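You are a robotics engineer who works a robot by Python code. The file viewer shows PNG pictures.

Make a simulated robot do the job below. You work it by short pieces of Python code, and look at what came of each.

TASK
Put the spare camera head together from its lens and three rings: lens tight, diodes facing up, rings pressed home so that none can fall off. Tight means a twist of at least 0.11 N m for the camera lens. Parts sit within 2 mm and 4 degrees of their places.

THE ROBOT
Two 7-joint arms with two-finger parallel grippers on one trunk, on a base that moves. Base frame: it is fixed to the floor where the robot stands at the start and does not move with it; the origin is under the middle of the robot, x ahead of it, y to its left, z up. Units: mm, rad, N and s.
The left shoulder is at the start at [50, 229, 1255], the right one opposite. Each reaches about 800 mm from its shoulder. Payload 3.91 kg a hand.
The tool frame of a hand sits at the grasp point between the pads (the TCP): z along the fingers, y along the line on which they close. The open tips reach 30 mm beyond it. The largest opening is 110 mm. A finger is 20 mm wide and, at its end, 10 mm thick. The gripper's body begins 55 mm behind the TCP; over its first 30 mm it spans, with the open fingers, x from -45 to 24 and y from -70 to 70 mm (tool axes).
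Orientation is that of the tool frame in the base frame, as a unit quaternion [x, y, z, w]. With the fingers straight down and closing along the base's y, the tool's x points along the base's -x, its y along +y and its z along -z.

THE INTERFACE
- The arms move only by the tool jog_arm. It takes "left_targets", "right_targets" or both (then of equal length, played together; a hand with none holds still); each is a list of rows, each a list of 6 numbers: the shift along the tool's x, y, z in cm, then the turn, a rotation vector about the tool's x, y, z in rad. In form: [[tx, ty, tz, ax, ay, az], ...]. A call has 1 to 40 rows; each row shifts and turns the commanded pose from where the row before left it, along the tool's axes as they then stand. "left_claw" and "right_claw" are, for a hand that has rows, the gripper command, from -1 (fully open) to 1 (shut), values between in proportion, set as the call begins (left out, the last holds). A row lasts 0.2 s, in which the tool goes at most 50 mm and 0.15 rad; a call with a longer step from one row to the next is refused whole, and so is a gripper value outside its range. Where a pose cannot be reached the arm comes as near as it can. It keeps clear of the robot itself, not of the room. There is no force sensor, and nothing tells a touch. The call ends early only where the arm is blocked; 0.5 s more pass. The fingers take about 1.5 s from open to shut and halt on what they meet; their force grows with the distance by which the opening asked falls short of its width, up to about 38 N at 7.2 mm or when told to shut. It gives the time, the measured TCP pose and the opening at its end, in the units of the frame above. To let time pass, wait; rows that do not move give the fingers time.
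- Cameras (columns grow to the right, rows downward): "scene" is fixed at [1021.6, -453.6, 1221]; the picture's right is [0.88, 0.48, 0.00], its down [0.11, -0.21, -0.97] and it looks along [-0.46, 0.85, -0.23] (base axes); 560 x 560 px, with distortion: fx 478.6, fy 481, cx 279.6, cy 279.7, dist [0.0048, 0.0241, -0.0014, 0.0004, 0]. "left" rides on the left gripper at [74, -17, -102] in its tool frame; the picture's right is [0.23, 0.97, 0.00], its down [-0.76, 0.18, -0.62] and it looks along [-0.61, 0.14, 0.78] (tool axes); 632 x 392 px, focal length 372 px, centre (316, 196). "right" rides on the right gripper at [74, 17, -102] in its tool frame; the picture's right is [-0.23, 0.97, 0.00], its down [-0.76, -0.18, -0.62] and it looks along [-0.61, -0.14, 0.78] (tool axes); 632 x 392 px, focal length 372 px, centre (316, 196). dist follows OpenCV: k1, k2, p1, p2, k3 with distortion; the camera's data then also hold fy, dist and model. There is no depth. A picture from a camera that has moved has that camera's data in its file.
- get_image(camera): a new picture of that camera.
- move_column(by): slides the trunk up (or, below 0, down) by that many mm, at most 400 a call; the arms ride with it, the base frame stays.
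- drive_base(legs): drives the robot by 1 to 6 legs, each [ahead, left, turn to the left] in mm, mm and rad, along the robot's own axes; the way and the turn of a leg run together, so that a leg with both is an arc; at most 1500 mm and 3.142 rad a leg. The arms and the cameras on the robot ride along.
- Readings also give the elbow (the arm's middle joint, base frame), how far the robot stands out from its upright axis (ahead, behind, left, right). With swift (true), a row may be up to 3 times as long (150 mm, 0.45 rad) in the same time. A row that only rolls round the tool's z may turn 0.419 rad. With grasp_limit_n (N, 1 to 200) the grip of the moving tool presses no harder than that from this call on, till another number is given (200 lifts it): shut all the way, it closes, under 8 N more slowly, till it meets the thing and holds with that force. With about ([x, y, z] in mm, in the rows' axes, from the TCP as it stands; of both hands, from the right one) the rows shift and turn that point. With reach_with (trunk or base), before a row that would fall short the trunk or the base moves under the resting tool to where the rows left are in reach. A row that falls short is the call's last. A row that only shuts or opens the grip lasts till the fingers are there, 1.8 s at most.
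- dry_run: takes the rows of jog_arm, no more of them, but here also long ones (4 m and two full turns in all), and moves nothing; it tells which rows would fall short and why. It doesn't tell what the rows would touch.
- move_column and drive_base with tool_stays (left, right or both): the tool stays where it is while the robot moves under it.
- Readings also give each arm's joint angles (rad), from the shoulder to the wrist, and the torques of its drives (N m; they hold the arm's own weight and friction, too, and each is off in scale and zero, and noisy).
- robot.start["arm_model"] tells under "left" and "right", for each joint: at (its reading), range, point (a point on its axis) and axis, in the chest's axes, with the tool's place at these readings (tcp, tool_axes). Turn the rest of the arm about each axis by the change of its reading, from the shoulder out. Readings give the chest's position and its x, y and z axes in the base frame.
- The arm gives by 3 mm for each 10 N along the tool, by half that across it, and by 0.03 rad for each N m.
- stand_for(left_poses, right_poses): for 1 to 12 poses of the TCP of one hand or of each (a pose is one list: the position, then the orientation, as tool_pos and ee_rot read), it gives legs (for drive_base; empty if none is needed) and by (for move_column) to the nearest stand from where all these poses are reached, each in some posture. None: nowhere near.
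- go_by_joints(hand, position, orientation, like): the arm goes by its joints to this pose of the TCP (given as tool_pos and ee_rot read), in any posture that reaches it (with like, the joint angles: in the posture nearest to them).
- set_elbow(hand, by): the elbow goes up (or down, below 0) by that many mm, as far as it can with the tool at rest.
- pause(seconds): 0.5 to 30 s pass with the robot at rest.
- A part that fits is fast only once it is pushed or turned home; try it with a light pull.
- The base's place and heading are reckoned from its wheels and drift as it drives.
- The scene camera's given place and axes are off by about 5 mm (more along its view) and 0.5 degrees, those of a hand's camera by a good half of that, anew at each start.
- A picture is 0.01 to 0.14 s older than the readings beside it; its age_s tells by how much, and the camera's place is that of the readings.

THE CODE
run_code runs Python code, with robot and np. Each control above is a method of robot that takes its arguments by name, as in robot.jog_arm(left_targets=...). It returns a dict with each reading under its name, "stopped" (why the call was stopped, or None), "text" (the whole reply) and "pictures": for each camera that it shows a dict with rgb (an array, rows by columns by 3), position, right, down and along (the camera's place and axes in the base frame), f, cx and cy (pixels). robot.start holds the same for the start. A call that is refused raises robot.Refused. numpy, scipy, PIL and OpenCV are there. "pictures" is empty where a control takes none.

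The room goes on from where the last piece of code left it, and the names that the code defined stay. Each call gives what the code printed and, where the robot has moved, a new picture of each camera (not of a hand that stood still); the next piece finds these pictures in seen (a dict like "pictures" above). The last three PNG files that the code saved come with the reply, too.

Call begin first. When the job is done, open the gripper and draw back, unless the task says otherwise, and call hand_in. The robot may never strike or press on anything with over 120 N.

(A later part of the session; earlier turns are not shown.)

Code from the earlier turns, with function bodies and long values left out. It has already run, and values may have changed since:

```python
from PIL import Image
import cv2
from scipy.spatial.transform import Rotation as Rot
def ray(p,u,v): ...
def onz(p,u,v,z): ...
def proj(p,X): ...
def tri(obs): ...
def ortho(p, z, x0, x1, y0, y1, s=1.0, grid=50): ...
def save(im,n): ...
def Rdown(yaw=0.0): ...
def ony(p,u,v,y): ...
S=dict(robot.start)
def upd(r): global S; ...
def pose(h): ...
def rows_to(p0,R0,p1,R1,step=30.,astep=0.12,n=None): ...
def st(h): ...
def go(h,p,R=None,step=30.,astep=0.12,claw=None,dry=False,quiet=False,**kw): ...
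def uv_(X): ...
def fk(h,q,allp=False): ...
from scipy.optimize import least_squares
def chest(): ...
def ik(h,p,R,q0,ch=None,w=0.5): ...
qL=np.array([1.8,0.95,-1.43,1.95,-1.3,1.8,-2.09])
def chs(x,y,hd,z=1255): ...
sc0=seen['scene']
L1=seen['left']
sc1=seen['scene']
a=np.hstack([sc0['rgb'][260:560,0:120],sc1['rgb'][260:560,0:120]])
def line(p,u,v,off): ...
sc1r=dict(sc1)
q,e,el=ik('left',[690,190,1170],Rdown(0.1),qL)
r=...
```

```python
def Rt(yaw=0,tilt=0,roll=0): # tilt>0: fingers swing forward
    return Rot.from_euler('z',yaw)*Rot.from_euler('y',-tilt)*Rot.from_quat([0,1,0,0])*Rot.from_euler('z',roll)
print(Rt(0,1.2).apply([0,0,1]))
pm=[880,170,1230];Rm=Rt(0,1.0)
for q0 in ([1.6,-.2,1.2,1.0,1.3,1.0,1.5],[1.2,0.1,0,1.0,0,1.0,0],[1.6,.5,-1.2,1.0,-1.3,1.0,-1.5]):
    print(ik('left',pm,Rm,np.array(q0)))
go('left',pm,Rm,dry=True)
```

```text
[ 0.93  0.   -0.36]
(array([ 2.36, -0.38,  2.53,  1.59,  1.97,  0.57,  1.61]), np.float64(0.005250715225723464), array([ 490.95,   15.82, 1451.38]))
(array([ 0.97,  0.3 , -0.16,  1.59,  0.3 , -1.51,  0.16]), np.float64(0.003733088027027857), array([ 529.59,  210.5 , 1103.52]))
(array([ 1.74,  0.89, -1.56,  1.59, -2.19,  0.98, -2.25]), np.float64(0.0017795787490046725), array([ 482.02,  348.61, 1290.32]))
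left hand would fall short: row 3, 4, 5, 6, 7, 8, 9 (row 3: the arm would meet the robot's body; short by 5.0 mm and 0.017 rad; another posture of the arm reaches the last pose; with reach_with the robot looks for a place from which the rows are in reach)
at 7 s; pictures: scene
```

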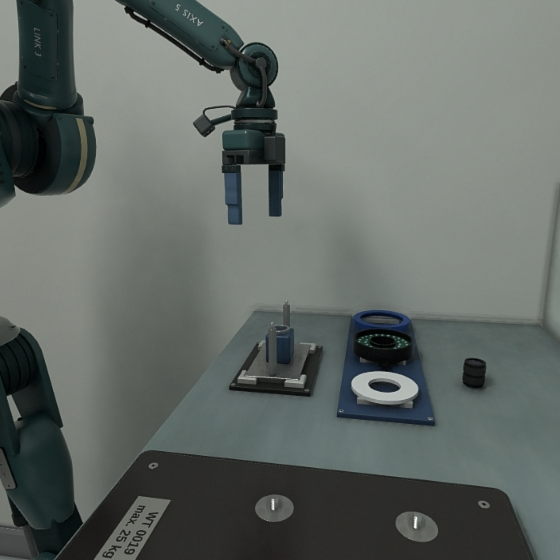

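```python
def wfk(h,q):
    c,Rc=chest();P,R,pts=fk(h,q,True);return Rc@P+c,Rot.from_matrix(Rc@R),pts@Rc.T+c
def showpath(h,qa,qb,n=8):
    for s in np.linspace(0,1,n+1):
        q=np.array(qa)*(1-s)+np.array(qb)*s;P,R,pts=wfk(h,q)
        print('  %.2f'%s,P.round(0),'v',uv_(P)[1].round(0),'z-axis',R.apply([0,0,1]),'elb',pts[3].round(0),'wr',pts[5].round(0))
qn=np.array(S['left_joint angles'])
qf=np.array([1.76,0.99,-1.49,1.69,1.70,-1.79,0.82])
showpath('left',qn,qf)
qm=np.array([1.3,0.2,0,1.0,0.6,-1.2,0.5])
print();showpath('left',qn,qm);print();showpath('left',qm,qf)
```

```text
0.00 [ 635.  196. 1160.] v -370.0 z-axis [-0.  0. -1.] elb [ 443.   15. 1494.] wr [ 635.  195. 1350.]
  0.12 [ 600.  429. 1229.] v -137.0 z-axis [ 0.2   0.46 -0.87] elb [ 470.   73. 1492.] wr [ 562.  341. 1393.]
  0.25 [ 420.  590. 1358.] v 72.0 z-axis [-0.12  0.88 -0.46] elb [ 489.  128. 1480.] wr [ 443.  423. 1445.]
  0.38 [ 217.  570. 1547.] v 114.0 z-axis [-0.61  0.78  0.17] elb [ 500.  178. 1460.] wr [ 332.  422. 1515.]
  0.50 [ 158.  376. 1732.] v -52.0 z-axis [-0.67  0.14  0.73] elb [ 506.  223. 1435.] wr [ 284.  351. 1593.]
  0.62 [ 307.  144. 1802.] v -319.0 z-axis [-0.11 -0.56  0.82] elb [ 506.  263. 1404.] wr [ 328.  250. 1646.]
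  0.75 [ 558.   20. 1683.] v -513.0 z-axis [ 0.56 -0.79  0.25] elb [ 501.  300. 1369.] wr [ 451.  170. 1635.]
  0.88 [ 721.   58. 1425.] v -527.0 z-axis [ 0.66 -0.47 -0.59] elb [ 485.  336. 1331.] wr [ 596.  147. 1537.]
  1.00 [ 691.  192. 1171.] v -391.0 z-axis [ 0.01  0.   -1.  ] elb [ 457.  369. 1292.] wr [ 690.  192. 1361.]

  0.00 [ 635.  196. 1160.] v -370.0 z-axis [-0.  0. -1.] elb [ 443.   15. 1494.] wr [ 635.  195. 1350.]
  0.12 [ 660.  354. 1197.] v -226.0 z-axis [ 0.15  0.4  -0.91] elb [ 481.   41. 1473.] wr [ 632.  279. 1369.]
  0.25 [ 643.  494. 1284.] v -88.0 z-axis [ 0.14  0.79 -0.6 ] elb [ 514.   66. 1445.] wr [ 616.  345. 1399.]
  0.38 [ 616.  571. 1416.] v -7.0 z-axis [ 0.08  0.99 -0.12] elb [ 541.   90. 1411.] wr [ 602.  383. 1439.]
  0.50 [ 626.  561. 1559.] v -19.0 z-axis [0.12 0.9  0.41] elb [ 561.  111. 1373.] wr [ 603.  389. 1481.]
  0.62 [ 695.  471. 1655.] v -125.0 z-axis [0.35 0.56 0.75] elb [ 575.  131. 1331.] wr [ 629.  365. 1512.]
  0.75 [ 810.  341. 1651.] v -285.0 z-axis [0.68 0.11 0.72] elb [ 582.  149. 1287.] wr [ 680.  320. 1514.]
  0.88 [ 921.  220. 1526.] v -434.0 z-axis [ 0.93 -0.24  0.29] elb [ 581.  166. 1240.] wr [ 746.  266. 1471.]
  1.00 [ 970.  152. 1312.] v -514.0 z-axis [ 0.87 -0.35 -0.36] elb [ 572.  182. 1193.] wr [ 806.  218. 1379.]

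  0.00 [ 970.  152. 1312.] v -514.0 z-axis [ 0.87 -0.35 -0.36] elb [ 572.  182. 1193.] wr [ 806.  218. 1379.]
  0.12 [ 944.  140. 1351.] v -517.0 z-axis [ 0.85 -0.37 -0.38] elb [ 569.  208. 1212.] wr [ 783.  209. 1423.]
  0.25 [ 916.  125. 1367.] v -523.0 z-axis [ 0.82 -0.37 -0.44] elb [ 562.  234. 1229.] wr [ 761.  196. 1451.]
  0.38 [ 888.  114. 1362.] v -525.0 z-axis [ 0.76 -0.36 -0.54] elb [ 552.  259. 1245.] wr [ 743.  182. 1464.]
  0.50 [ 859.  111. 1338.] v -519.0 z-axis [ 0.68 -0.31 -0.66] elb [ 539.  283. 1259.] wr [ 728.  170. 1463.]
  0.62 [ 827.  119. 1301.] v -501.0 z-axis [ 0.57 -0.24 -0.78] elb [ 522.  307. 1271.] wr [ 718.  164. 1450.]
  0.75 [ 790.  137. 1258.] v -473.0 z-axis [ 0.42 -0.15 -0.89] elb [ 503.  329. 1281.] wr [ 709.  166. 1427.]
  0.88 [ 745.  163. 1213.] v -434.0 z-axis [ 0.23 -0.07 -0.97] elb [ 481.  350. 1288.] wr [ 701.  175. 1397.]
  1.00 [ 691.  192. 1171.] v -391.0 z-axis [ 0.01  0.   -1.  ] elb [ 457.  369. 1292.] wr [ 690.  192. 1361.]
at 7 s; pictures: none, as the robot has not moved
```

```python
W=[qn,np.array([2.1,-0.15,2.3,0.8,0.7,0.4,1.8]),np.array([1.6,-0.1,1.0,0.6,0.7,-0.4,1.0]),np.array([1.45,0.3,-0.6,0.6,1.0,-0.8,0.6]),qf]
for a,b in zip(W[:-1],W[1:]): showpath('left',a,b,4);print()
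print(uv_(onz(sc1,545,324,865)))
```

```text
0.00 [ 635.  196. 1160.] v -370.0 z-axis [-0.  0. -1.] elb [ 443.   15. 1494.] wr [ 635.  195. 1350.]
  0.25 [ 738.  240. 1188.] v -359.0 z-axis [ 0.23  0.17 -0.96] elb [ 473.   33. 1477.] wr [ 694.  207. 1370.]
  0.50 [ 832.  273. 1229.] v -356.0 z-axis [ 0.45  0.31 -0.83] elb [ 502.   51. 1455.] wr [ 746.  213. 1388.]
  0.75 [ 913.  289. 1278.] v -366.0 z-axis [ 0.65  0.4  -0.64] elb [ 526.   70. 1429.] wr [ 789.  213. 1401.]
  1.00 [ 979.  282. 1328.] v -392.0 z-axis [ 0.81  0.41 -0.41] elb [ 547.   89. 1400.] wr [ 825.  204. 1407.]

  0.00 [ 979.  282. 1328.] v -392.0 z-axis [ 0.81  0.41 -0.41] elb [ 547.   89. 1400.] wr [ 825.  204. 1407.]
  0.25 [ 979.  347. 1379.] v -331.0 z-axis [ 0.81  0.58 -0.12] elb [ 562.   96. 1370.] wr [ 825.  238. 1401.]
  0.50 [ 985.  351. 1432.] v -329.0 z-axis [0.82 0.54 0.18] elb [ 572.  102. 1339.] wr [ 829.  248. 1398.]
  0.75 [1002.  299. 1460.] v -384.0 z-axis [0.87 0.33 0.38] elb [ 580.  105. 1308.] wr [ 838.  237. 1389.]
  1.00 [1027.  209. 1439.] v -476.0 z-axis [0.92 0.   0.39] elb [ 584.  107. 1275.] wr [ 851.  209. 1366.]

  0.00 [1027.  209. 1439.] v -476.0 z-axis [0.92 0.   0.39] elb [ 584.  107. 1275.] wr [ 851.  209. 1366.]
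  0.25 [1019.  189. 1461.] v -493.0 z-axis [ 0.92 -0.16  0.36] elb [ 584.  132. 1269.] wr [ 844.  218. 1393.]
  0.50 [1022.  156. 1436.] v -525.0 z-axis [ 0.94 -0.29  0.2 ] elb [ 583.  156. 1261.] wr [ 844.  212. 1399.]
  0.75 [1028.  134. 1364.] v -548.0 z-axis [ 0.94 -0.35 -0.07] elb [ 579.  178. 1249.] wr [ 850.  200. 1377.]
  1.00 [1026.  142. 1254.] v -540.0 z-axis [ 0.88 -0.28 -0.39] elb [ 573.  202. 1236.] wr [ 859.  196. 1328.]

  0.00 [1026.  142. 1254.] v -540.0 z-axis [ 0.88 -0.28 -0.39] elb [ 573.  202. 1236.] wr [ 859.  196. 1328.]
  0.25 [ 972.  139. 1297.] v -526.0 z-axis [ 0.8  -0.33 -0.51] elb [ 557.  249. 1257.] wr [ 821.  202. 1393.]
  0.50 [ 899.  138. 1281.] v -505.0 z-axis [ 0.63 -0.3  -0.71] elb [ 531.  293. 1274.] wr [ 778.  196. 1415.]
  0.75 [ 806.  156. 1228.] v -460.0 z-axis [ 0.37 -0.18 -0.91] elb [ 498.  334. 1287.] wr [ 736.  190. 1401.]
  1.00 [ 691.  192. 1171.] v -391.0 z-axis [ 0.01  0.   -1.  ] elb [ 457.  369. 1292.] wr [ 690.  192. 1361.]

[677.52  32.82]
at 7 s; pictures: none, as the robot has not moved
```

```python
def goq(h,q):
    P,R,_=wfk(h,q)
    r=upd(robot.go_by_joints(hand=h,position=[float(x) for x in P],orientation=[float(x) for x in R.as_quat()],like=[float(x) for x in q]));st(h);return r
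for q in W[1:]:
    try:
        r=goq('left',q)
        if r['stopped'] or np.abs(np.array(S['left_joint angles'])-q).max()>0.7: print('differs');break
    except robot.Refused as ex: print('refused',ex);break
```

```text
left t 9.3 [ 980.6  282.3 1328. ] ypr [-1.041, -0.139, 1.142] open 110.1 q [2.093, -0.152, 2.286, 0.791, 0.716, 0.408, 1.796] tau [16.57, -1.75, -3.28, -6.02, -0.15, -0.74, -0.13] elb [547.9, 89.0, 1397.1]
left t 11.6 [1026.4  208.7 1438.8] ypr [0.959, 0.94, -2.291] open 110.1 q [1.936, -0.087, 2.218, 0.593, 0.161, -0.545, 0.283] tau [18.23, -1.99, -2.49, -5.48, 0.16, -0.59, -0.11] elb [568.3, 108.0, 1354.1]
differs
at 12 s; pictures: scene, left
```

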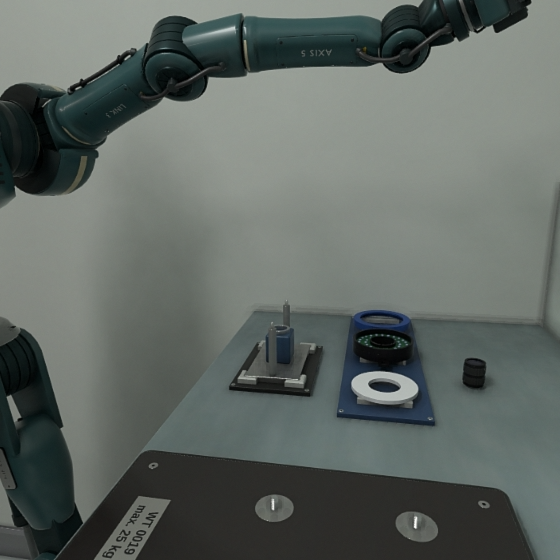

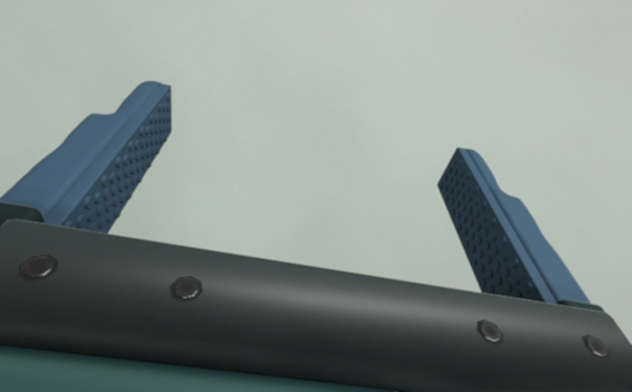

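```python
showpath('left',S['left_joint angles'],W[3],6)
try:
    r=goq('left',W[3])
except robot.Refused as ex: print('refused',ex)
```

```text
0.00 [1027.  209. 1439.] v -477.0 z-axis [0.92 0.01 0.39] elb [ 568.  110. 1354.] wr [ 852.  208. 1365.]
  0.17 [1004.  283. 1468.] v -399.0 z-axis [0.9  0.03 0.43] elb [ 573.  134. 1338.] wr [ 833.  277. 1387.]
  0.33 [ 985.  306. 1499.] v -372.0 z-axis [ 0.9  -0.02  0.43] elb [ 575.  153. 1323.] wr [ 814.  309. 1417.]
  0.50 [ 983.  281. 1510.] v -395.0 z-axis [ 0.92 -0.13  0.37] elb [ 577.  168. 1306.] wr [ 808.  305. 1440.]
  0.67 [ 998.  228. 1478.] v -449.0 z-axis [ 0.95 -0.24  0.2 ] elb [ 577.  180. 1286.] wr [ 818.  274. 1440.]
  0.83 [1019.  174. 1391.] v -508.0 z-axis [ 0.95 -0.31 -0.07] elb [ 576.  191. 1263.] wr [ 839.  232. 1404.]
  1.00 [1026.  143. 1254.] v -540.0 z-axis [ 0.88 -0.28 -0.39] elb [ 573.  202. 1235.] wr [ 859.  196. 1328.]
left t 17.0 [1025.4  142.7 1252. ] ypr [0.981, -0.593, -1.089] open 110.1 q [1.463, 0.312, -0.661, 0.599, 1.044, -0.78, 0.618] tau [18.77, -1.08, 3.22, 3.49, 0.17, 0.85, -0.12] elb [570.9, 205.2, 1235.2]
at 17 s; pictures: scene, left
```

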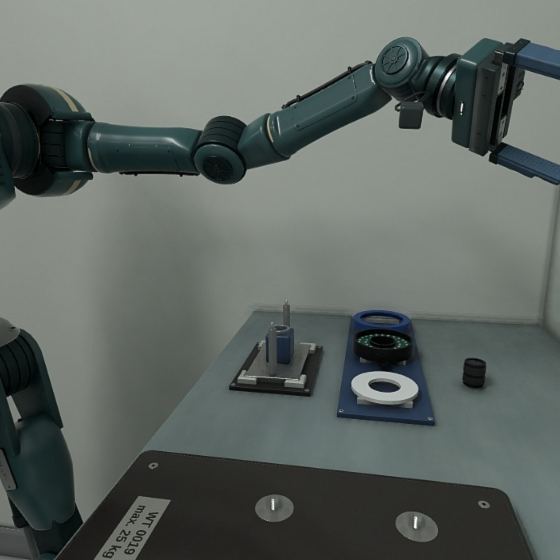

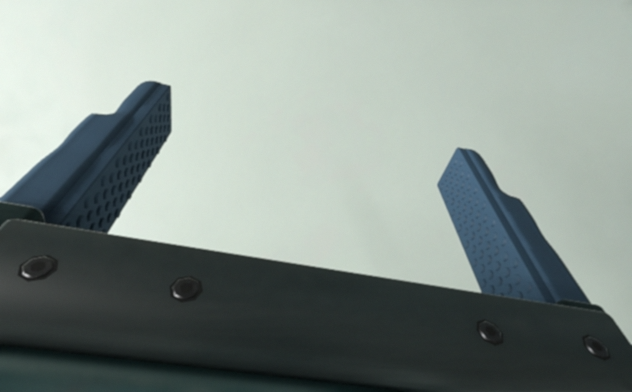

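```python
q,e,el=ik('left',[760,200,1170],Rdown(0.2),qf);print(q,e,el)
showpath('left',S['left_joint angles'],q,4)
r=goq('left',q);print(r['text'])
```

```text
[ 1.76  0.81 -1.52  1.32  1.65 -1.78  0.73] 0.0009894979007410965 [ 496.86  330.36 1295.25]
  0.00 [1025.  141. 1253.] v -540.0 z-axis [ 0.88 -0.28 -0.38] elb [ 571.  204. 1236.] wr [ 857.  194. 1326.]
  0.25 [ 981.  137. 1267.] v -531.0 z-axis [ 0.77 -0.31 -0.55] elb [ 560.  237. 1255.] wr [ 834.  196. 1372.]
  0.50 [ 923.  142. 1248.] v -509.0 z-axis [ 0.6  -0.27 -0.75] elb [ 544.  270. 1272.] wr [ 809.  194. 1391.]
  0.75 [ 849.  164. 1209.] v -466.0 z-axis [ 0.34 -0.16 -0.93] elb [ 523.  301. 1286.] wr [ 785.  193. 1385.]
  1.00 [ 760.  200. 1170.] v -404.0 z-axis [ 0.  0. -1.] elb [ 497.  330. 1295.] wr [ 760.  200. 1360.]
left t 19.0 [ 760.2  200.  1168.3] ypr [0.202, -0.004, 0.002] open 110.1 q [1.691, 0.812, -1.435, 1.344, 1.599, -1.803, 0.742] tau [14.38, -2.51, 6.25, -1.33, -0.13, -0.01, -0.2] elb [501.5, 333.1, 1290.4]
t: 19.0
left_tool_pos: [760.2, 200.0, 1168.3]
left_ee_rot: [-0.101, 0.995, 0.001, 0.002]
left_opening: 110.1
left_joint angles: [1.691, 0.812, -1.435, 1.344, 1.599, -1.803, 0.742]
left_joint torques: [14.38, -2.51, 6.25, -1.33, -0.13, -0.01, -0.2]
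left_elbow: [501.5, 333.1, 1290.4]
right_tool_pos: [625.5, -335.3, 1196.5]
right_ee_rot: [0.0, 1.0, 0.0, 0.001]
right_opening: 109.8
right_joint angles: [1.82, 0.951, -1.454, 1.96, -1.309, 1.808, -2.093]
right_joint torques: [12.64, -1.07, 4.71, -0.75, 0.23, 0.1, 0.14]
right_elbow: [466.2, -576.7, 1306.6]
trunk travel left (down, up): [-475.0, 28.0]
robot x, y, heading: [221.9, -108.1, -0.0]
stands out: [584.0, 295.0, 504.0, 533.0]
chest position: [223.3, -107.6, 1258.7]
chest axes: [[1.0, 0.0005, 0.0], [-0.0005, 1.0, 0.0], [0.0, 0.0, 1.0]]
at 19 s; pictures: scene, left
```

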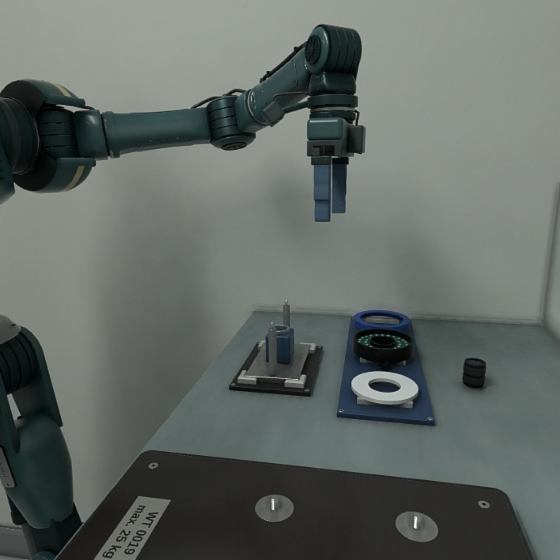

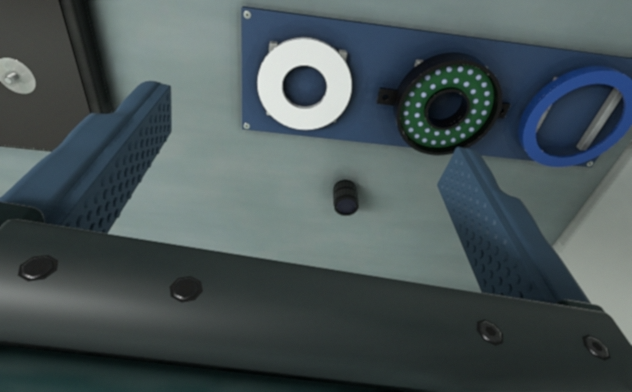

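```python
r=upd(robot.move_column(by=-90));st('left')
r=upd(robot.drive_base(legs=[[120,10,0],[0,0,-0.1]]));print(r['text'])
```

```text
left t 20.6 [ 760.3  199.5 1080.4] ypr [0.202, -0.004, 0.002] open 110.1 q [1.7, 0.808, -1.442, 1.339, 1.604, -1.805, 0.74] tau [13.61, -2.36, 6.06, -1.08, -0.15, 0.13, -0.12] elb [497.4, 335.4, 1196.5]
t: 22.7
left_tool_pos: [905.9, 153.2, 1079.2]
left_ee_rot: [-0.048, 0.999, 0.001, 0.001]
left_opening: 110.1
left_joint angles: [1.7, 0.81, -1.442, 1.34, 1.604, -1.805, 0.742]
left_joint torques: [13.95, -2.1, 6.51, -1.24, -0.08, 0.05, -0.12]
left_elbow: [659.5, 311.2, 1197.4]
right_tool_pos: [716.6, -366.1, 1106.0]
right_ee_rot: [0.052, 0.999, 0.001, 0.0]
right_opening: 109.8
right_joint angles: [1.831, 0.949, -1.459, 1.957, -1.304, 1.808, -2.094]
right_joint torques: [12.21, -2.18, 4.64, -0.94, 0.2, 0.02, 0.16]
right_elbow: [527.9, -591.4, 1218.8]
trunk travel left (down, up): [-387.0, 116.0]
robot x, y, heading: [343.1, -99.7, -0.103]
stands out: [584.0, 295.0, 503.0, 533.0]
chest position: [340.3, -98.7, 1168.6]
chest axes: [[0.9946, -0.1033, 0.0], [0.1033, 0.9946, 0.0002], [0.0, -0.0002, 1.0]]
at 23 s; pictures: scene, right, left
```

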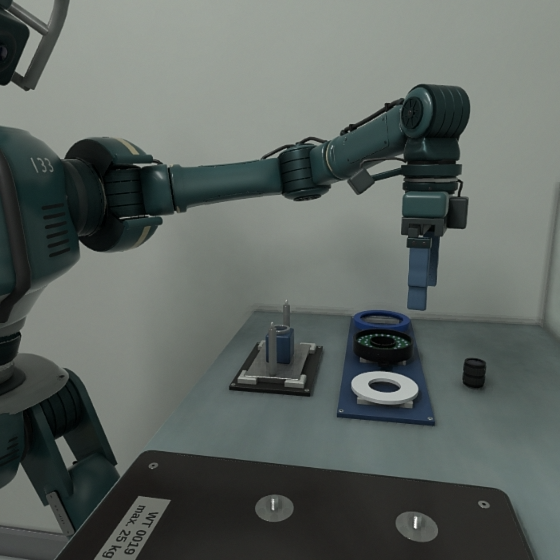

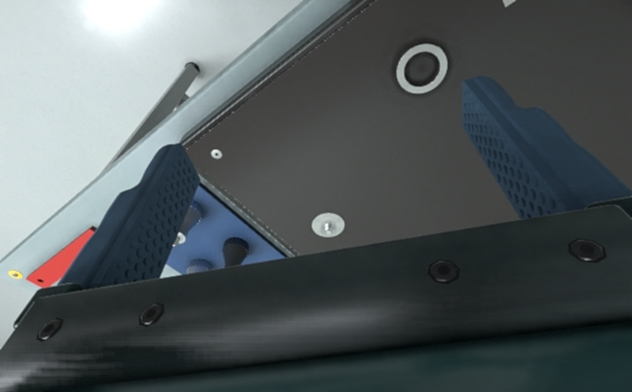

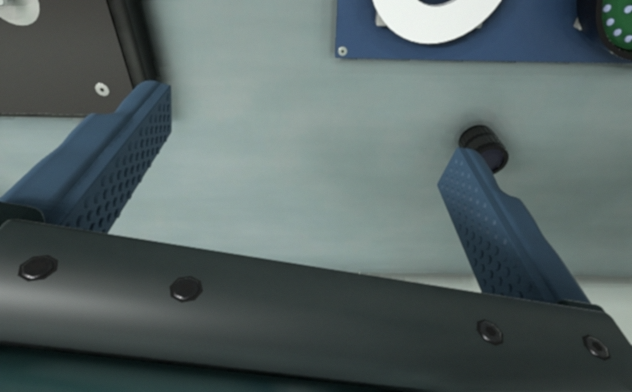

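```python
V={}
def snap(name,h='left'):
    r=robot.get_image(camera=h);upd(r);p=r['pictures'][h];p['tcp'],p['R']=pose(h);p['q']=list(S[h+'_joint angles']);p['hand']=h;V[name]=p;return p
def sheet(names,fn,sc=1.0,cols=2):
    ims=[cv2.resize(V[n]['rgb'],None,fx=sc,fy=sc,interpolation=cv2.INTER_CUBIC) for n in names]
    for im,n in zip(ims,names):cv2.putText(im,n,(5,im.shape[0]-8),0,0.7,(255,255,0),2)
    while len(ims)%cols:ims.append(np.zeros_like(ims[0]))
    save(np.vstack([np.hstack(ims[i:i+cols]) for i in range(0,len(ims),cols)]),fn)
for n,p,yaw in [('lens1',[935,325,1010],0.31),('blue1',[745,480,1010],0.31),('led1',[785,355,1010],0.31),('white1',[825,230,1010],0.31),('mid1',[720,290,1060],0.31),('cam1',[640,262,1040],0.31)]:
    r=go('left',p,Rdown(yaw));print('   elbow v',uv_(S['left_elbow']))
    if 'out of reach' in r['text']:print(r['text'])
    snap(n)
sheet(['lens1','blue1','led1','white1','mid1','cam1'],'a.png',1.4)
```

```text
left t 24.6 [ 936.1  325.6 1011.3] ypr [0.305, 0.003, -0.006] open 110.1 q [1.571, 0.934, -1.45, 0.948, 1.506, -1.669, 0.421] tau [13.48, -1.47, 5.57, -0.66, -0.11, 0.1, -0.11] elb [641.0, 341.3, 1173.2]
   elbow v [ 157.48 -232.84]
left t 27.0 [ 742.2  476.9 1012. ] ypr [0.315, -0.001, 0.004] open 110.1 q [1.477, 1.637, -1.374, 1.459, 1.56, -1.672, 0.239] tau [4.74, -0.55, 6.77, -1.44, -0.16, -0.08, -0.1] elb [447.3, 434.7, 1174.7]
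   elbow v [  1.5 -84.8]
left t 28.4 [ 783.3  356.5 1005.9] ypr [0.315, -0.003, 0.006] open 110.1 q [1.436, 1.478, -1.347, 1.682, 1.562, -1.663, 0.621] tau [7.76, 0.71, 7.07, -1.43, 0.02, 0.0, -0.17] elb [492.8, 425.0, 1170.3]
   elbow v [  41.87 -107.92]
left t 29.9 [ 826.7  229.9 1011.5] ypr [0.307, -0.004, -0.003] open 110.1 q [1.436, 1.19, -1.309, 1.731, 1.541, -1.709, 0.942] tau [10.36, -0.04, 6.99, -1.05, 0.03, 0.14, -0.22] elb [572.6, 388.3, 1159.8]
   elbow v [ 106.68 -167.21]
left t 31.3 [ 721.4  289.4 1062.2] ypr [0.305, 0.002, 0.0] open 110.1 q [1.471, 1.566, -1.199, 2.023, 1.693, -1.819, 0.881] tau [5.93, -0.4, 6.57, -1.59, -0.03, -0.09, -0.1] elb [467.6, 431.3, 1177.8]
   elbow v [ 19.8  -94.23]
left t 33.0 [ 639.5  259.3 1037.9] ypr [0.315, -0.002, 0.002] open 110.1 q [1.429, 1.784, -1.19, 2.358, 1.763, -1.721, 1.014] tau [2.95, -0.59, 6.15, -2.53, -0.05, 0.04, -0.11] elb [401.0, 436.0, 1180.2]
   elbow v [-42.19 -69.44]
at 33 s; pictures: scene, left, a.png
```

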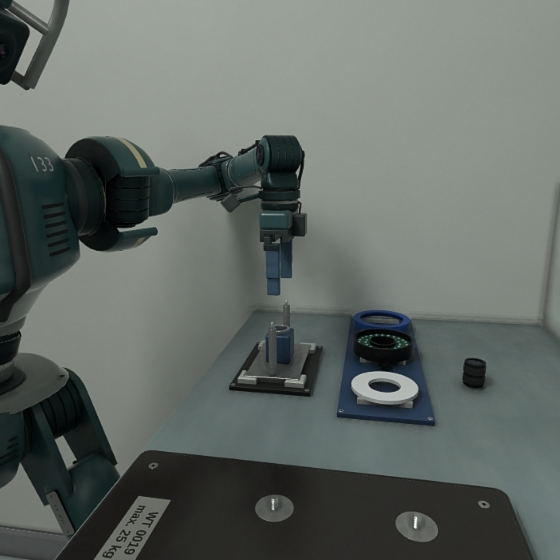

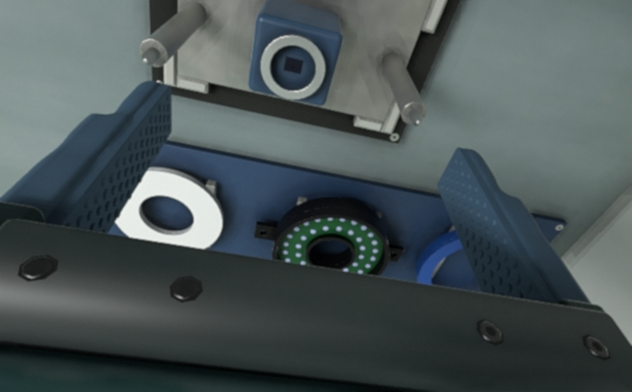

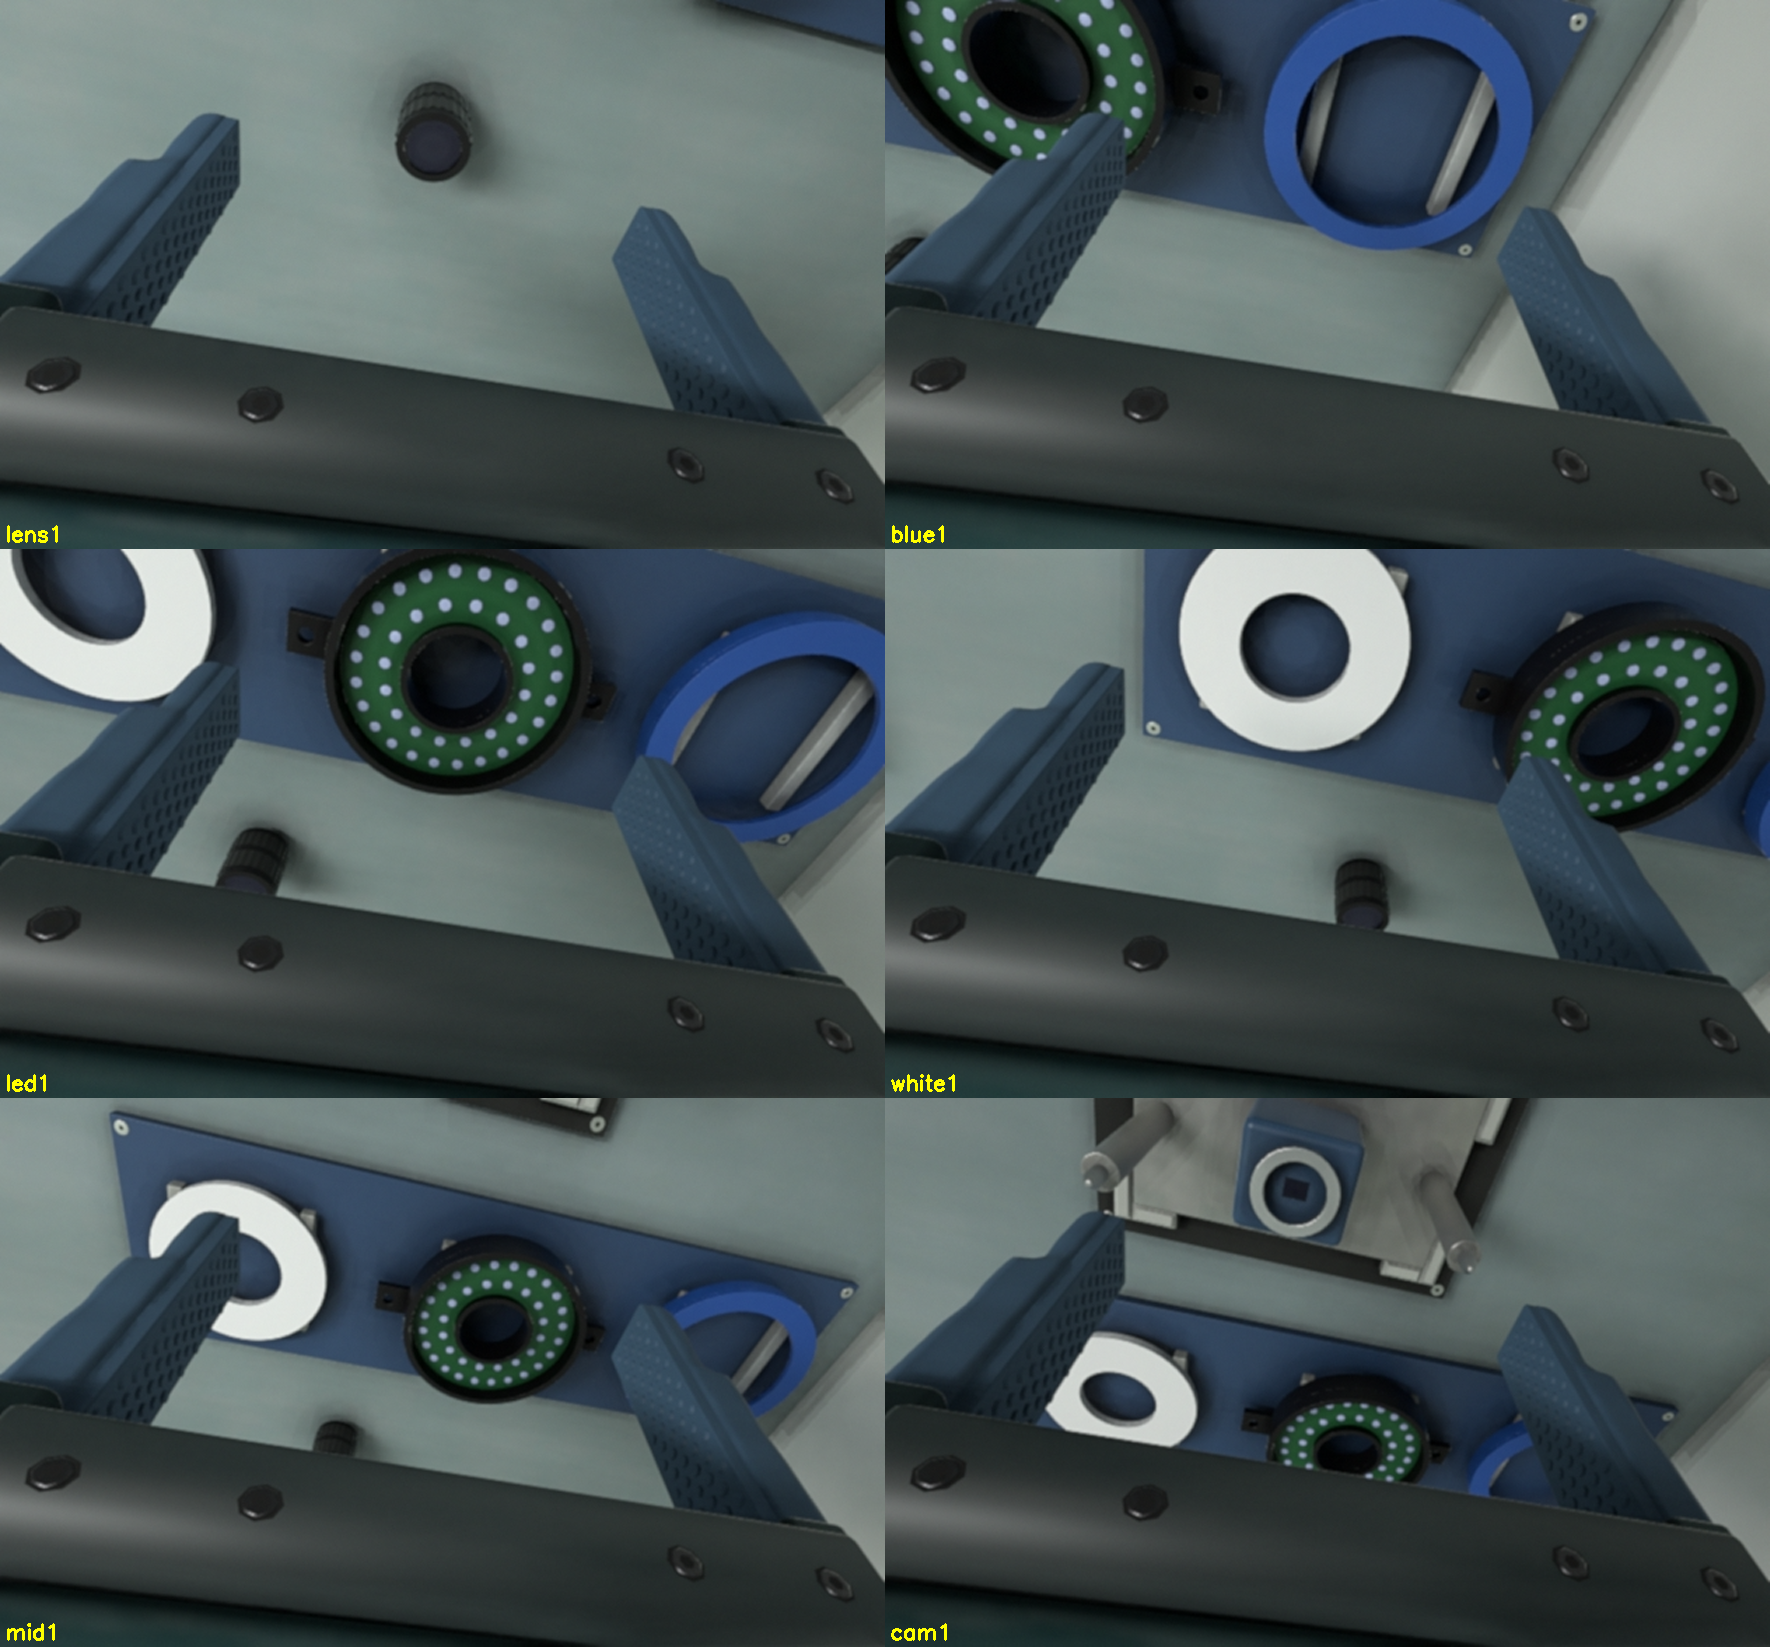

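```python
def Rv(yaw,tx=0,ty=0): return Rdown(yaw)*Rot.from_rotvec([tx,ty,0])
Cl=np.array([792,362,900.])
names=[]
go('left',[720,310,1050],Rdown(0.31),quiet=True)
for i,(yaw,tx,ty,d) in enumerate([(-0.5,0,0,100),(-1.3,0,0,100),(-0.3,0.35,0.0,105),(0.31,0,0.35,105),(0.31,0,-0.4,105),(0.9,-0.3,0,105),(1.6,0,0,100),(2.5,0,0,100)]):
    R=Rv(yaw,tx,ty);p=Cl-R.apply([-12,0,d])
    r=go('left',p,R,astep=0.14);print('   elbow v',uv_(S['left_elbow']),'err',pose('left')[0]-p)
    if 'out of reach' in r['text']:print(r['text'])
    snap('c%d'%i);names.append('c%d'%i)
sheet(names,'a.png',1.0)
```

```text
left t 35.8 [ 776.5  370.2 1000.6] ypr [-0.497, 0.001, -0.004] open 110.1 q [1.29, 1.51, -1.192, 1.672, 1.567, -1.67, -0.234] tau [6.81, 1.79, 6.93, -0.79, -0.14, 0.11, -0.1] elb [482.5, 428.4, 1162.2]
   elbow v [  33.1  -101.54] err [-4.97  2.45  0.6 ]
left t 37.4 [792.4 371.1 999. ] ypr [-1.307, 0.003, -0.002] open 110.1 q [1.267, 1.459, -1.159, 1.611, 1.538, -1.682, -1.058] tau [7.97, 1.8, 7.07, -1.03, -0.13, -0.04, -0.16] elb [498.4, 425.4, 1156.0]
   elbow v [  47.33 -109.25] err [ 3.61 -2.46 -1.  ]
left t 39.4 [791.  400.2 999.4] ypr [-0.29, -0.006, -0.347] open 110.1 q [1.216, 1.408, -1.115, 1.243, 1.815, -1.766, -0.325] tau [8.48, 2.67, 6.69, -0.78, 0.21, -0.12, -0.13] elb [511.7, 419.2, 1151.3]
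   elbow v [  58.1  -119.21] err [-0.18  0.26  0.77]
left t 41.1 [ 813.   370.6 1002.8] ypr [0.307, 0.353, -0.004] open 110.1 q [1.326, 1.175, -1.171, 1.155, 1.555, -2.014, 0.405] tau [10.45, 1.84, 6.07, 0.14, 0.09, -0.29, -0.2] elb [576.4, 388.0, 1149.4]
   elbow v [ 110.2  -168.66] err [-2.55  1.06  0.05]
left t 42.7 [744.  346.5 994. ] ypr [0.308, -0.406, 0.006] open 110.1 q [1.216, 1.815, -1.281, 2.154, 1.309, -1.196, 0.834] tau [2.93, 2.19, 6.85, -1.61, -0.25, 0.24, -0.18] elb [394.4, 434.7, 1192.8]
   elbow v [-48.88 -68.66] err [1.47 0.35 1.96]
left t 44.4 [808.2 334.5 998.3] ypr [0.899, 0.008, 0.302] open 110.1 q [1.292, 1.197, -1.169, 1.503, 1.374, -1.997, 1.255] tau [10.61, 1.28, 6.34, -0.78, -0.23, -0.31, -0.19] elb [570.6, 395.6, 1142.0]
   elbow v [ 107.   -159.65] err [-0.65  1.19 -2.01]
left t 46.1 [ 793.1  349.3 1000.2] ypr [1.605, -0.003, -0.003] open 110.1 q [1.173, 1.438, -1.063, 1.672, 1.529, -1.684, 1.925] tau [7.48, 3.28, 6.91, -0.92, -0.18, 0.12, -0.11] elb [502.5, 422.1, 1155.0]
   elbow v [  50.23 -113.64] err [ 0.75 -0.71  0.2 ]
left t 47.9 [803.1 353.8 999.2] ypr [2.499, 0.006, 0.0] open 110.1 q [1.148, 1.41, -1.037, 1.62, 1.513, -1.682, 2.791] tau [7.7, 3.82, 7.12, -0.49, 0.01, 0.13, -0.14] elb [509.7, 419.2, 1156.3]
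   elbow v [  56.2 -118.6] err [ 1.49 -1.02 -0.8 ]
at 48 s; pictures: scene, left, a.png
```

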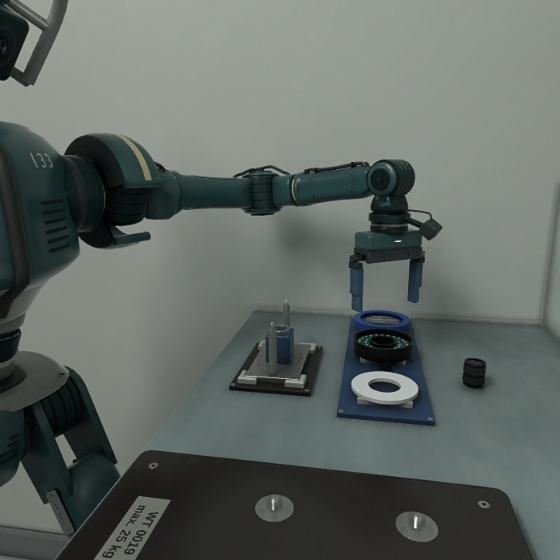

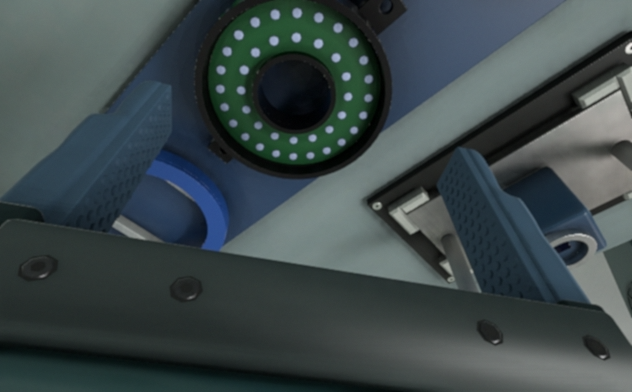

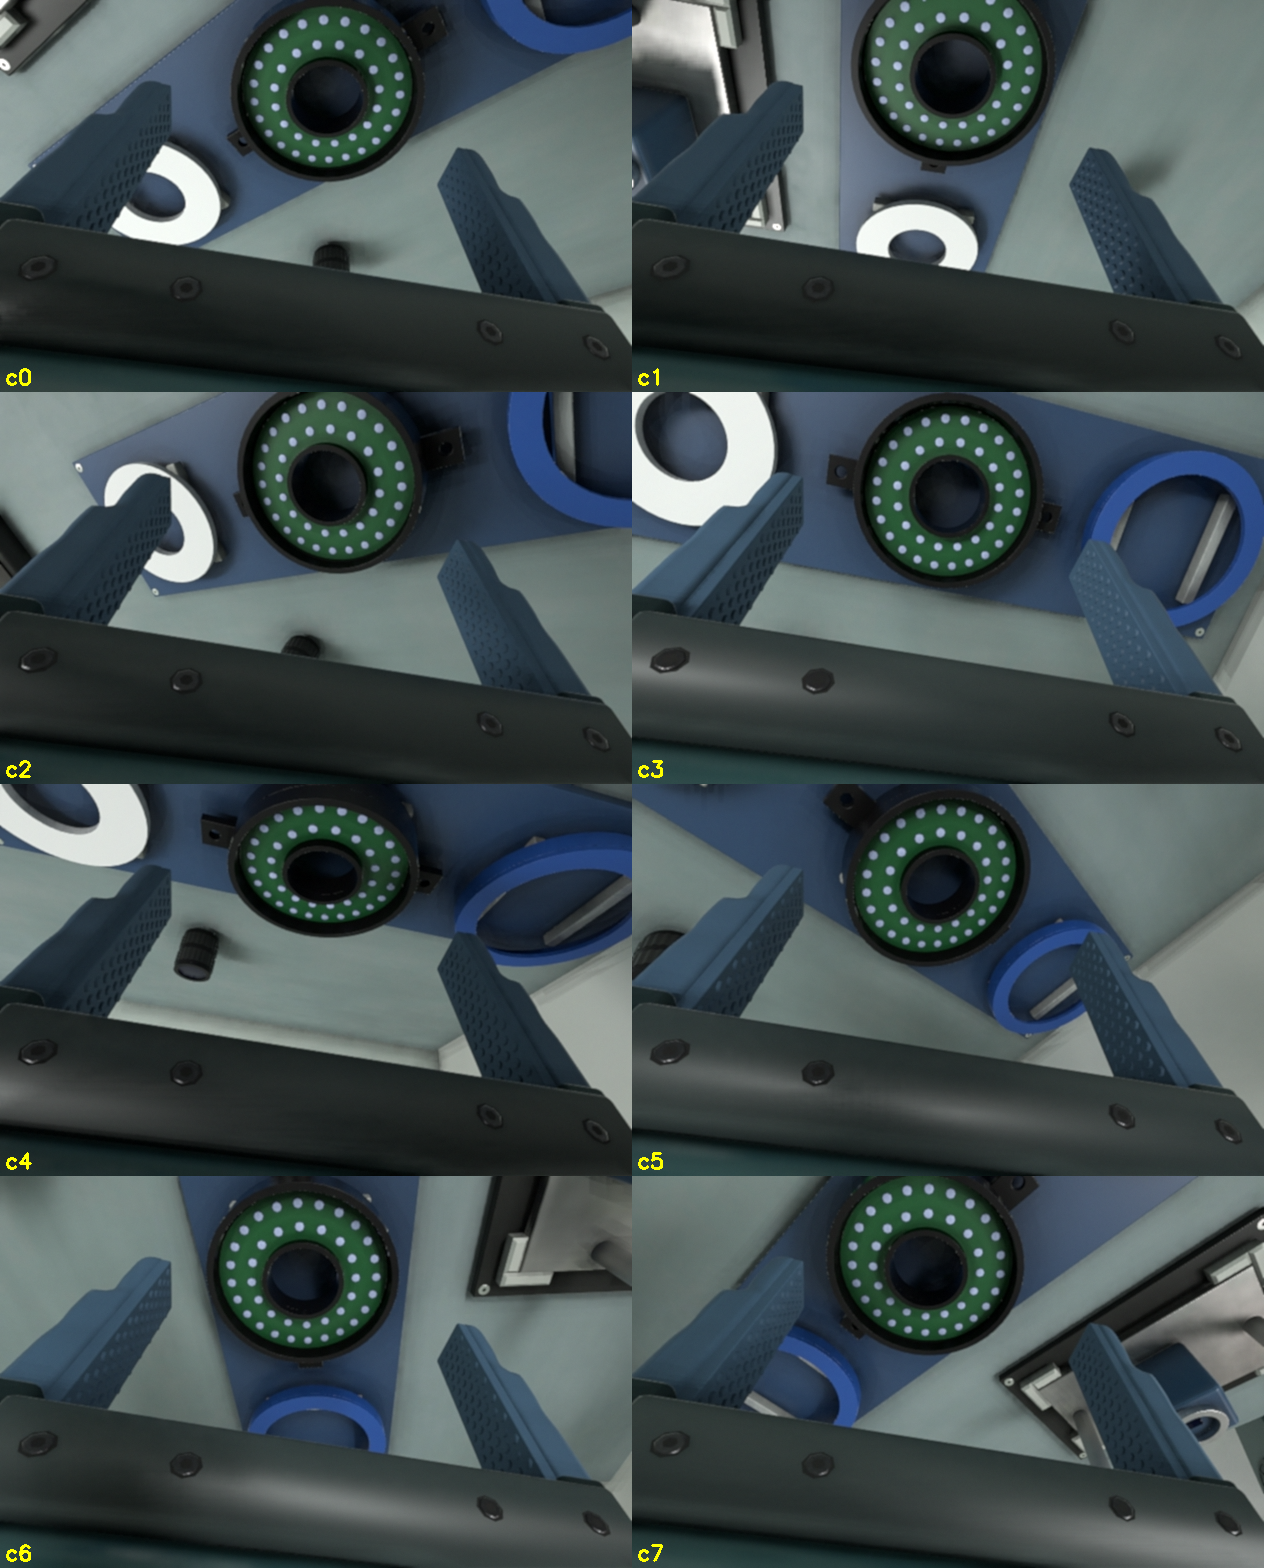

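```python
from scipy import ndimage as ndi
def dots(p):
    im=p['rgb'].astype(float);r,g,b=im[...,0],im[...,1],im[...,2]
    green=(g>r*1.25)&(g>b*1.2)&(g>35)
    green=ndi.binary_opening(green,iterations=1)
    l,n=ndi.label(green)
    if n==0:return np.zeros((0,2))
    sz=ndi.sum(green,l,range(1,n+1));gm=np.isin(l,1+np.where(sz>150)[0])
    hull=np.zeros(gm.shape,np.uint8);cv2.fillConvexPoly(hull,cv2.convexHull(np.argwhere(gm)[:,::-1].astype(np.int32)),1)
    th=b-cv2.morphologyEx(b,cv2.MORPH_OPEN,cv2.getStructuringElement(cv2.MORPH_ELLIPSE,(19,19)))
    m=(th>45)&(hull>0);l,n=ndi.label(m);out=[]
    for i in range(1,n+1):
        mm=l==i;a=mm.sum()
        if a<10 or a>220:continue
        md=ndi.binary_dilation(mm,iterations=2);ys,xs=np.nonzero(md)
        if ys.min()==0 or xs.min()==0 or ys.max()>=391 or xs.max()>=631:continue
        w=np.clip(th[md]-0.3*th[mm].max(),0,None);out.append([(xs*w).sum()/w.sum(),(ys*w).sum()/w.sum()])
    return np.array(out)
cal=['led1','mid1','white1','blue1']+['c%d'%i for i in range(8)]
D={n:dots(V[n]) for n in cal}
def fitc(xy):
    A=np.c_[2*xy,np.ones(len(xy))];s=np.linalg.lstsq(A,(xy**2).sum(1),rcond=None)[0];return s[:2],np.sqrt(s[2]+s[:2]@s[:2])
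for n in cal:
    X=np.array([onz(V[n],u,v,910) for u,v in D[n]])[:,:2]
    c=np.array([790,362.])
    for k in range(4):
        rr=np.linalg.norm(X-c,axis=1);o=(rr>31)&(rr<48);c,ro=fitc(X[o])
    ang=np.arctan2(*(X-c).T[::-1]);i_=(rr<31)&(rr>20)
    print(n,len(X),c,round(ro,2),o.sum(),i_.sum(),rr[i_].mean().round(2),np.angle(np.exp(24j*ang[o]).mean())/24,abs(np.exp(24j*ang[o]).mean()).round(2),np.angle(np.exp(14j*ang[i_]).mean())/14)
    p=V[n];print('     cam in tool',p['R'].inv().apply(p['position']-p['tcp']),p['R'].inv().apply(p['along']).round(4).tolist())
```

```text
led1 40 [789.09 364.5 ] 39.84 24 16 28.87 0.046803817021550065 1.0 -0.17117416367078345
     cam in tool [  72.84  -19.23 -102.62] [-0.6054, 0.1421, 0.7832]
mid1 40 [786.91 361.7 ] 40.6 24 16 29.48 0.044982757232584276 1.0 -0.05602761566788365
     cam in tool [  74.2   -18.17 -102.66] [-0.6069, 0.1428, 0.7818]
white1 36 [789.83 359.28] 38.43 25 11 28.24 0.04684651092910282 0.18 -0.05325310213796284
     cam in tool [  73.53  -17.94 -102.92] [-0.6066, 0.1431, 0.782]
blue1 24 [786.4  374.03] 39.62 13 11 28.2 0.04526156348564205 0.99 0.043447208982893594
     cam in tool [  73.82  -17.48 -101.32] [-0.6084, 0.1424, 0.7808]
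c0 40 [787.67 370.75] 39.75 24 16 28.79 0.0447250214590895 1.0 0.0610953163162885
     cam in tool [  72.2   -18.53 -102.05] [-0.6087, 0.141, 0.7807]
c1 35 [793.79 371.24] 37.88 24 11 27.77 0.08335257845279727 0.04 0.06407490729031094
     cam in tool [  72.66  -18.   -103.03] [-0.606, 0.1437, 0.7823]
c2 40 [789.42 374.83] 39.95 24 16 28.95 0.046412082661471954 1.0 0.02845438536977237
     cam in tool [  73.76  -17.44 -102.31] [-0.6057, 0.1405, 0.7832]
c3 40 [794.92 367.44] 40.38 24 16 29.21 0.045270872910483005 1.0 -0.007042019856031481
     cam in tool [  73.41  -17.68 -102.8 ] [-0.6084, 0.1408, 0.781]
c4 40 [781.25 362.01] 38.8 24 16 28.22 0.0474809826302165 1.0 -0.04330955622230035
     cam in tool [  73.29  -19.01 -101.55] [-0.6066, 0.1436, 0.7819]
c5 40 [796.35 358.16] 39.44 24 16 28.59 0.04645561476451287 1.0 -0.16510607079616338
     cam in tool [  73.74  -18.2  -101.12] [-0.6076, 0.1422, 0.7814]
c6 40 [797.85 360.45] 39.83 24 16 28.84 0.04645495068795894 1.0 0.09481720873057224
     cam in tool [  76.23  -17.21 -102.66] [-0.6049, 0.1381, 0.7842]
c7 40 [802.91 364.64] 40.06 24 16 29.03 0.04763699930039026 1.0 0.07449652531003373
     cam in tool [  75.13  -15.67 -103.83] [-0.6054, 0.1407, 0.7834]
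at 48 s; pictures: none, as the robot has not moved
```

```python
def camRT(p):
    M=np.stack([p['right'],p['down'],p['along']],1);U,_,Vt=np.linalg.svd(M);return U@Vt,np.array(p['position'],float)
# nominal mount (mean)
Ms=[V[n]['R'].inv().as_matrix()@camRT(V[n])[0] for n in V];Rm0=Rot.from_matrix(Ms).mean()
tm0=np.mean([V[n]['R'].inv().apply(V[n]['position']-V[n]['tcp']) for n in V],0);print(tm0,Rm0.as_matrix())
def corr(p,he,src='cam'):
    if src=='cam':R,t=camRT(p)
    else:R=(p['R']*Rm0).as_matrix();t=p['tcp']+p['R'].apply(tm0)
    t=t+R@he[:3];R=R@Rot.from_rotvec(he[3:6]).as_matrix()
    q=dict(p);q.update(position=t,right=R[:,0],down=R[:,1],along=R[:,2])
    if len(he)>6:q['f']=p['f']*(1+he[6])
    return q
def ledpts(m):
    a=m[5]+np.arange(24)*2*np.pi/24;b=m[6]+np.arange(16)*2*np.pi/16
    return np.r_[np.c_[m[3]*np.cos(a),m[3]*np.sin(a),0*a],np.c_[m[4]*np.cos(b),m[4]*np.sin(b),0*b]]+m[:3]
# association per view
AS={}
for n in cal:
    X=np.array([onz(V[n],u,v,910) for u,v in D[n]])[:,:2]
    best=None
    for dx in np.arange(-14,15,1.):
      for dy in np.arange(-14,15,1.):
        c=np.array([791+dx,365+dy]);rr=np.linalg.norm(X-c,axis=1);e=np.minimum(abs(rr-39.7),abs(rr-28.8));e=np.minimum(e,3).sum()
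        if best is None or e<best[0]:best=(e,c)
    c=best[1];rr=np.linalg.norm(X-c,axis=1);ang=np.arctan2(*(X-c).T[::-1]);i_=rr<34
    ph=np.angle(np.exp(16j*ang[i_]).mean())/16
    AS[n]=(c,X);print(n,c,ph)
```

```text
[  73.51  -17.99 -102.37] [[ 0.23 -0.76 -0.61]
 [ 0.97  0.18  0.14]
 [-0.   -0.62  0.78]]
led1 [789. 365.] -0.08446039537414006
mid1 [787. 362.] -0.0854395521933567
white1 [792. 358.] -0.0844527355071061
blue1 [786. 374.] -0.08796303866694398
c0 [788. 371.] -0.08627081364166854
c1 [792. 374.] -0.08494379668525394
c2 [789. 375.] -0.08518472906064328
c3 [795. 367.] -0.08550561243078132
c4 [781. 362.] -0.08362460448798242
c5 [796. 358.] -0.08461751366533843
c6 [798. 360.] -0.0843280924470779
c7 [803. 365.] -0.08304158679754114
at 48 s; pictures: none, as the robot has not moved
```

```python
IDX={}
for n in cal:
    c,X=AS[n];M=ledpts(np.r_[c,910,39.7,28.8,0.046,-0.085])[:,:2]
    d=np.linalg.norm(X[:,None]-M[None],axis=2);i=d.argmin(1);ok=d.min(1)<2.5;IDX[n]=(i[ok],D[n][ok])
for src in('cam','tcp'):
  for nf in (6,7):
    def res(x):
        M=ledpts(x[:7]);return np.concatenate([(proj(corr(V[n],x[7:],src),M[IDX[n][0]])-IDX[n][1]).ravel() for n in cal])
    s=least_squares(res,np.r_[791,365,910,39.7,28.8,0.046,-0.085,np.zeros(nf)],x_scale='jac')
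    print(src,np.round(s.x,4).tolist(),'rms',np.sqrt((s.fun**2).mean()))
    if nf==6:
        M=ledpts(s.x[:7]);print([(n,(proj(corr(V[n],s.x[7:],src),M[IDX[n][0]])-IDX[n][1]).mean(0).round(1).tolist()) for n in cal])
```

```text
cam [796.078, 368.9709, 894.0009, 42.9972, 31.1278, 0.0483, -0.0823, 2.9306, -0.4136, 1.6316, -0.0035, -0.0112, -0.008] rms 0.7488260174990882
[('led1', [-0.3, 0.8]), ('mid1', [1.0, 0.2]), ('white1', [-0.7, -0.5]), ('blue1', [-0.4, -0.7]), ('c0', [0.4, 1.0]), ('c1', [1.1, -0.8]), ('c2', [-0.4, 0.6]), ('c3', [-0.7, -0.8]), ('c4', [-0.4, -1.3]), ('c5', [0.7, -0.2]), ('c6', [0.4, 0.7]), ('c7', [-0.5, 0.6])]
cam [796.0781, 368.9735, 893.9933, 43.0062, 31.1341, 0.0483, -0.0822, 2.8787, -0.3389, 1.0298, -0.0032, -0.0109, -0.008, 0.0028] rms 0.7486028828315862
tcp [795.4534, 370.4337, 894.9348, 42.8386, 30.996, 0.0497, -0.0813, 0.3002, -0.5476, 1.6501, -0.0053, 0.0033, -0.0018] rms 0.9927547036020452
[('led1', [-1.2, 1.4]), ('mid1', [0.7, 0.0]), ('white1', [-0.2, -0.2]), ('blue1', [0.3, -0.6]), ('c0', [-0.8, 2.1]), ('c1', [0.3, -1.7]), ('c2', [0.4, -1.3]), ('c3', [0.3, 0.5]), ('c4', [-0.6, -0.7]), ('c5', [1.1, 0.7]), ('c6', [0.1, -1.7]), ('c7', [-0.1, 1.1])]
tcp [795.4547, 370.4434, 894.917, 42.8673, 31.0162, 0.05, -0.081, 0.0973, -0.3074, -0.2664, -0.0043, 0.0042, -0.0018, 0.009] rms 0.9910264395666569
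at 48 s; pictures: none, as the robot has not moved
```

```python
for n in V:
    p=V[n];R,t=camRT(p);d=t-(p['tcp']+p['R'].apply([74,-17,-102]));dr=(Rot.from_matrix(R)*(p['R']*Rm0).inv()).as_rotvec()
    print(n,d,dr*1000)
for k in range(3):
    r=robot.get_image(camera='left');p=r['pictures']['left'];print(r.get('left_tool_pos'),r.get('left_ee_rot'),p['position'],p['along'].tolist(),r.keys() if k==0 else '')
for k in range(3):
    r=upd(robot.pause(seconds=0.5));p=robot.get_image(camera='left')['pictures']['left'];print(r['left_tool_pos'],r['left_ee_rot'],p['position'],p['along'].tolist(),r['chest position'])
```

```text
lens1 [ 2.46 -1.78  0.69] [ 0.81 -2.75  1.11]
blue1 [ 0.32 -0.4  -0.69] [ 2.54 -1.05 -1.62]
led1 [ 1.79 -1.76  0.61] [ 0.28  2.2  -0.78]
white1 [ 0.73 -0.75  0.93] [1.18 0.63 0.39]
mid1 [ 0.17 -1.17  0.66] [1.13 0.14 0.16]
cam1 [ 2.05 -0.27 -0.4 ] [-1.    1.19  0.71]
c0 [ 0.85 -2.2   0.06] [-0.75 -2.1  -1.85]
c1 [-0.62 -1.56  1.02] [ 1.16 -1.42  1.09]
c2 [ 0.14 -0.36  0.44] [-0.94  1.64 -0.92]
c3 [ 1.   -0.39  0.55] [-0.34 -2.21 -0.11]
c4 [ 1.4  -1.66 -0.14] [0.68 0.2  1.73]
c5 [ 0.85 -0.35 -1.2 ] [ 0.93 -1.44  0.91]
c6 [ 0.28 -2.23  0.66] [-2.48 -3.67 -1.44]
c7 [ 0.1  -1.73  1.83] [ 0.33 -2.47  0.46]
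None None [ 872.1  321.7 1103.5] [-0.5649, 0.2473, -0.7872] dict_keys(['stopped', 'text', 'taken', 'pictures'])
None None [ 872.1  321.7 1103.5] [-0.5649, 0.2473, -0.7872] 
None None [ 872.1  321.7 1103.5] [-0.5649, 0.2473, -0.7872] 
[802.8, 353.8, 999.4] [0.948, -0.317, 0.003, 0.001] [ 871.7  323.2 1103. ] [-0.5652, 0.2479, -0.7869] [340.3, -97.4, 1173.2]
[802.8, 353.9, 999.4] [0.948, -0.317, 0.003, 0.001] [ 871.6  323.2 1103. ] [-0.5651, 0.2481, -0.7868] [340.4, -97.4, 1173.2]
[802.8, 353.9, 999.4] [0.948, -0.317, 0.003, 0.001] [ 871.6  323.2 1103. ] [-0.5651, 0.2481, -0.7868] [340.4, -97.4, 1173.2]
at 49 s; pictures: scene
```

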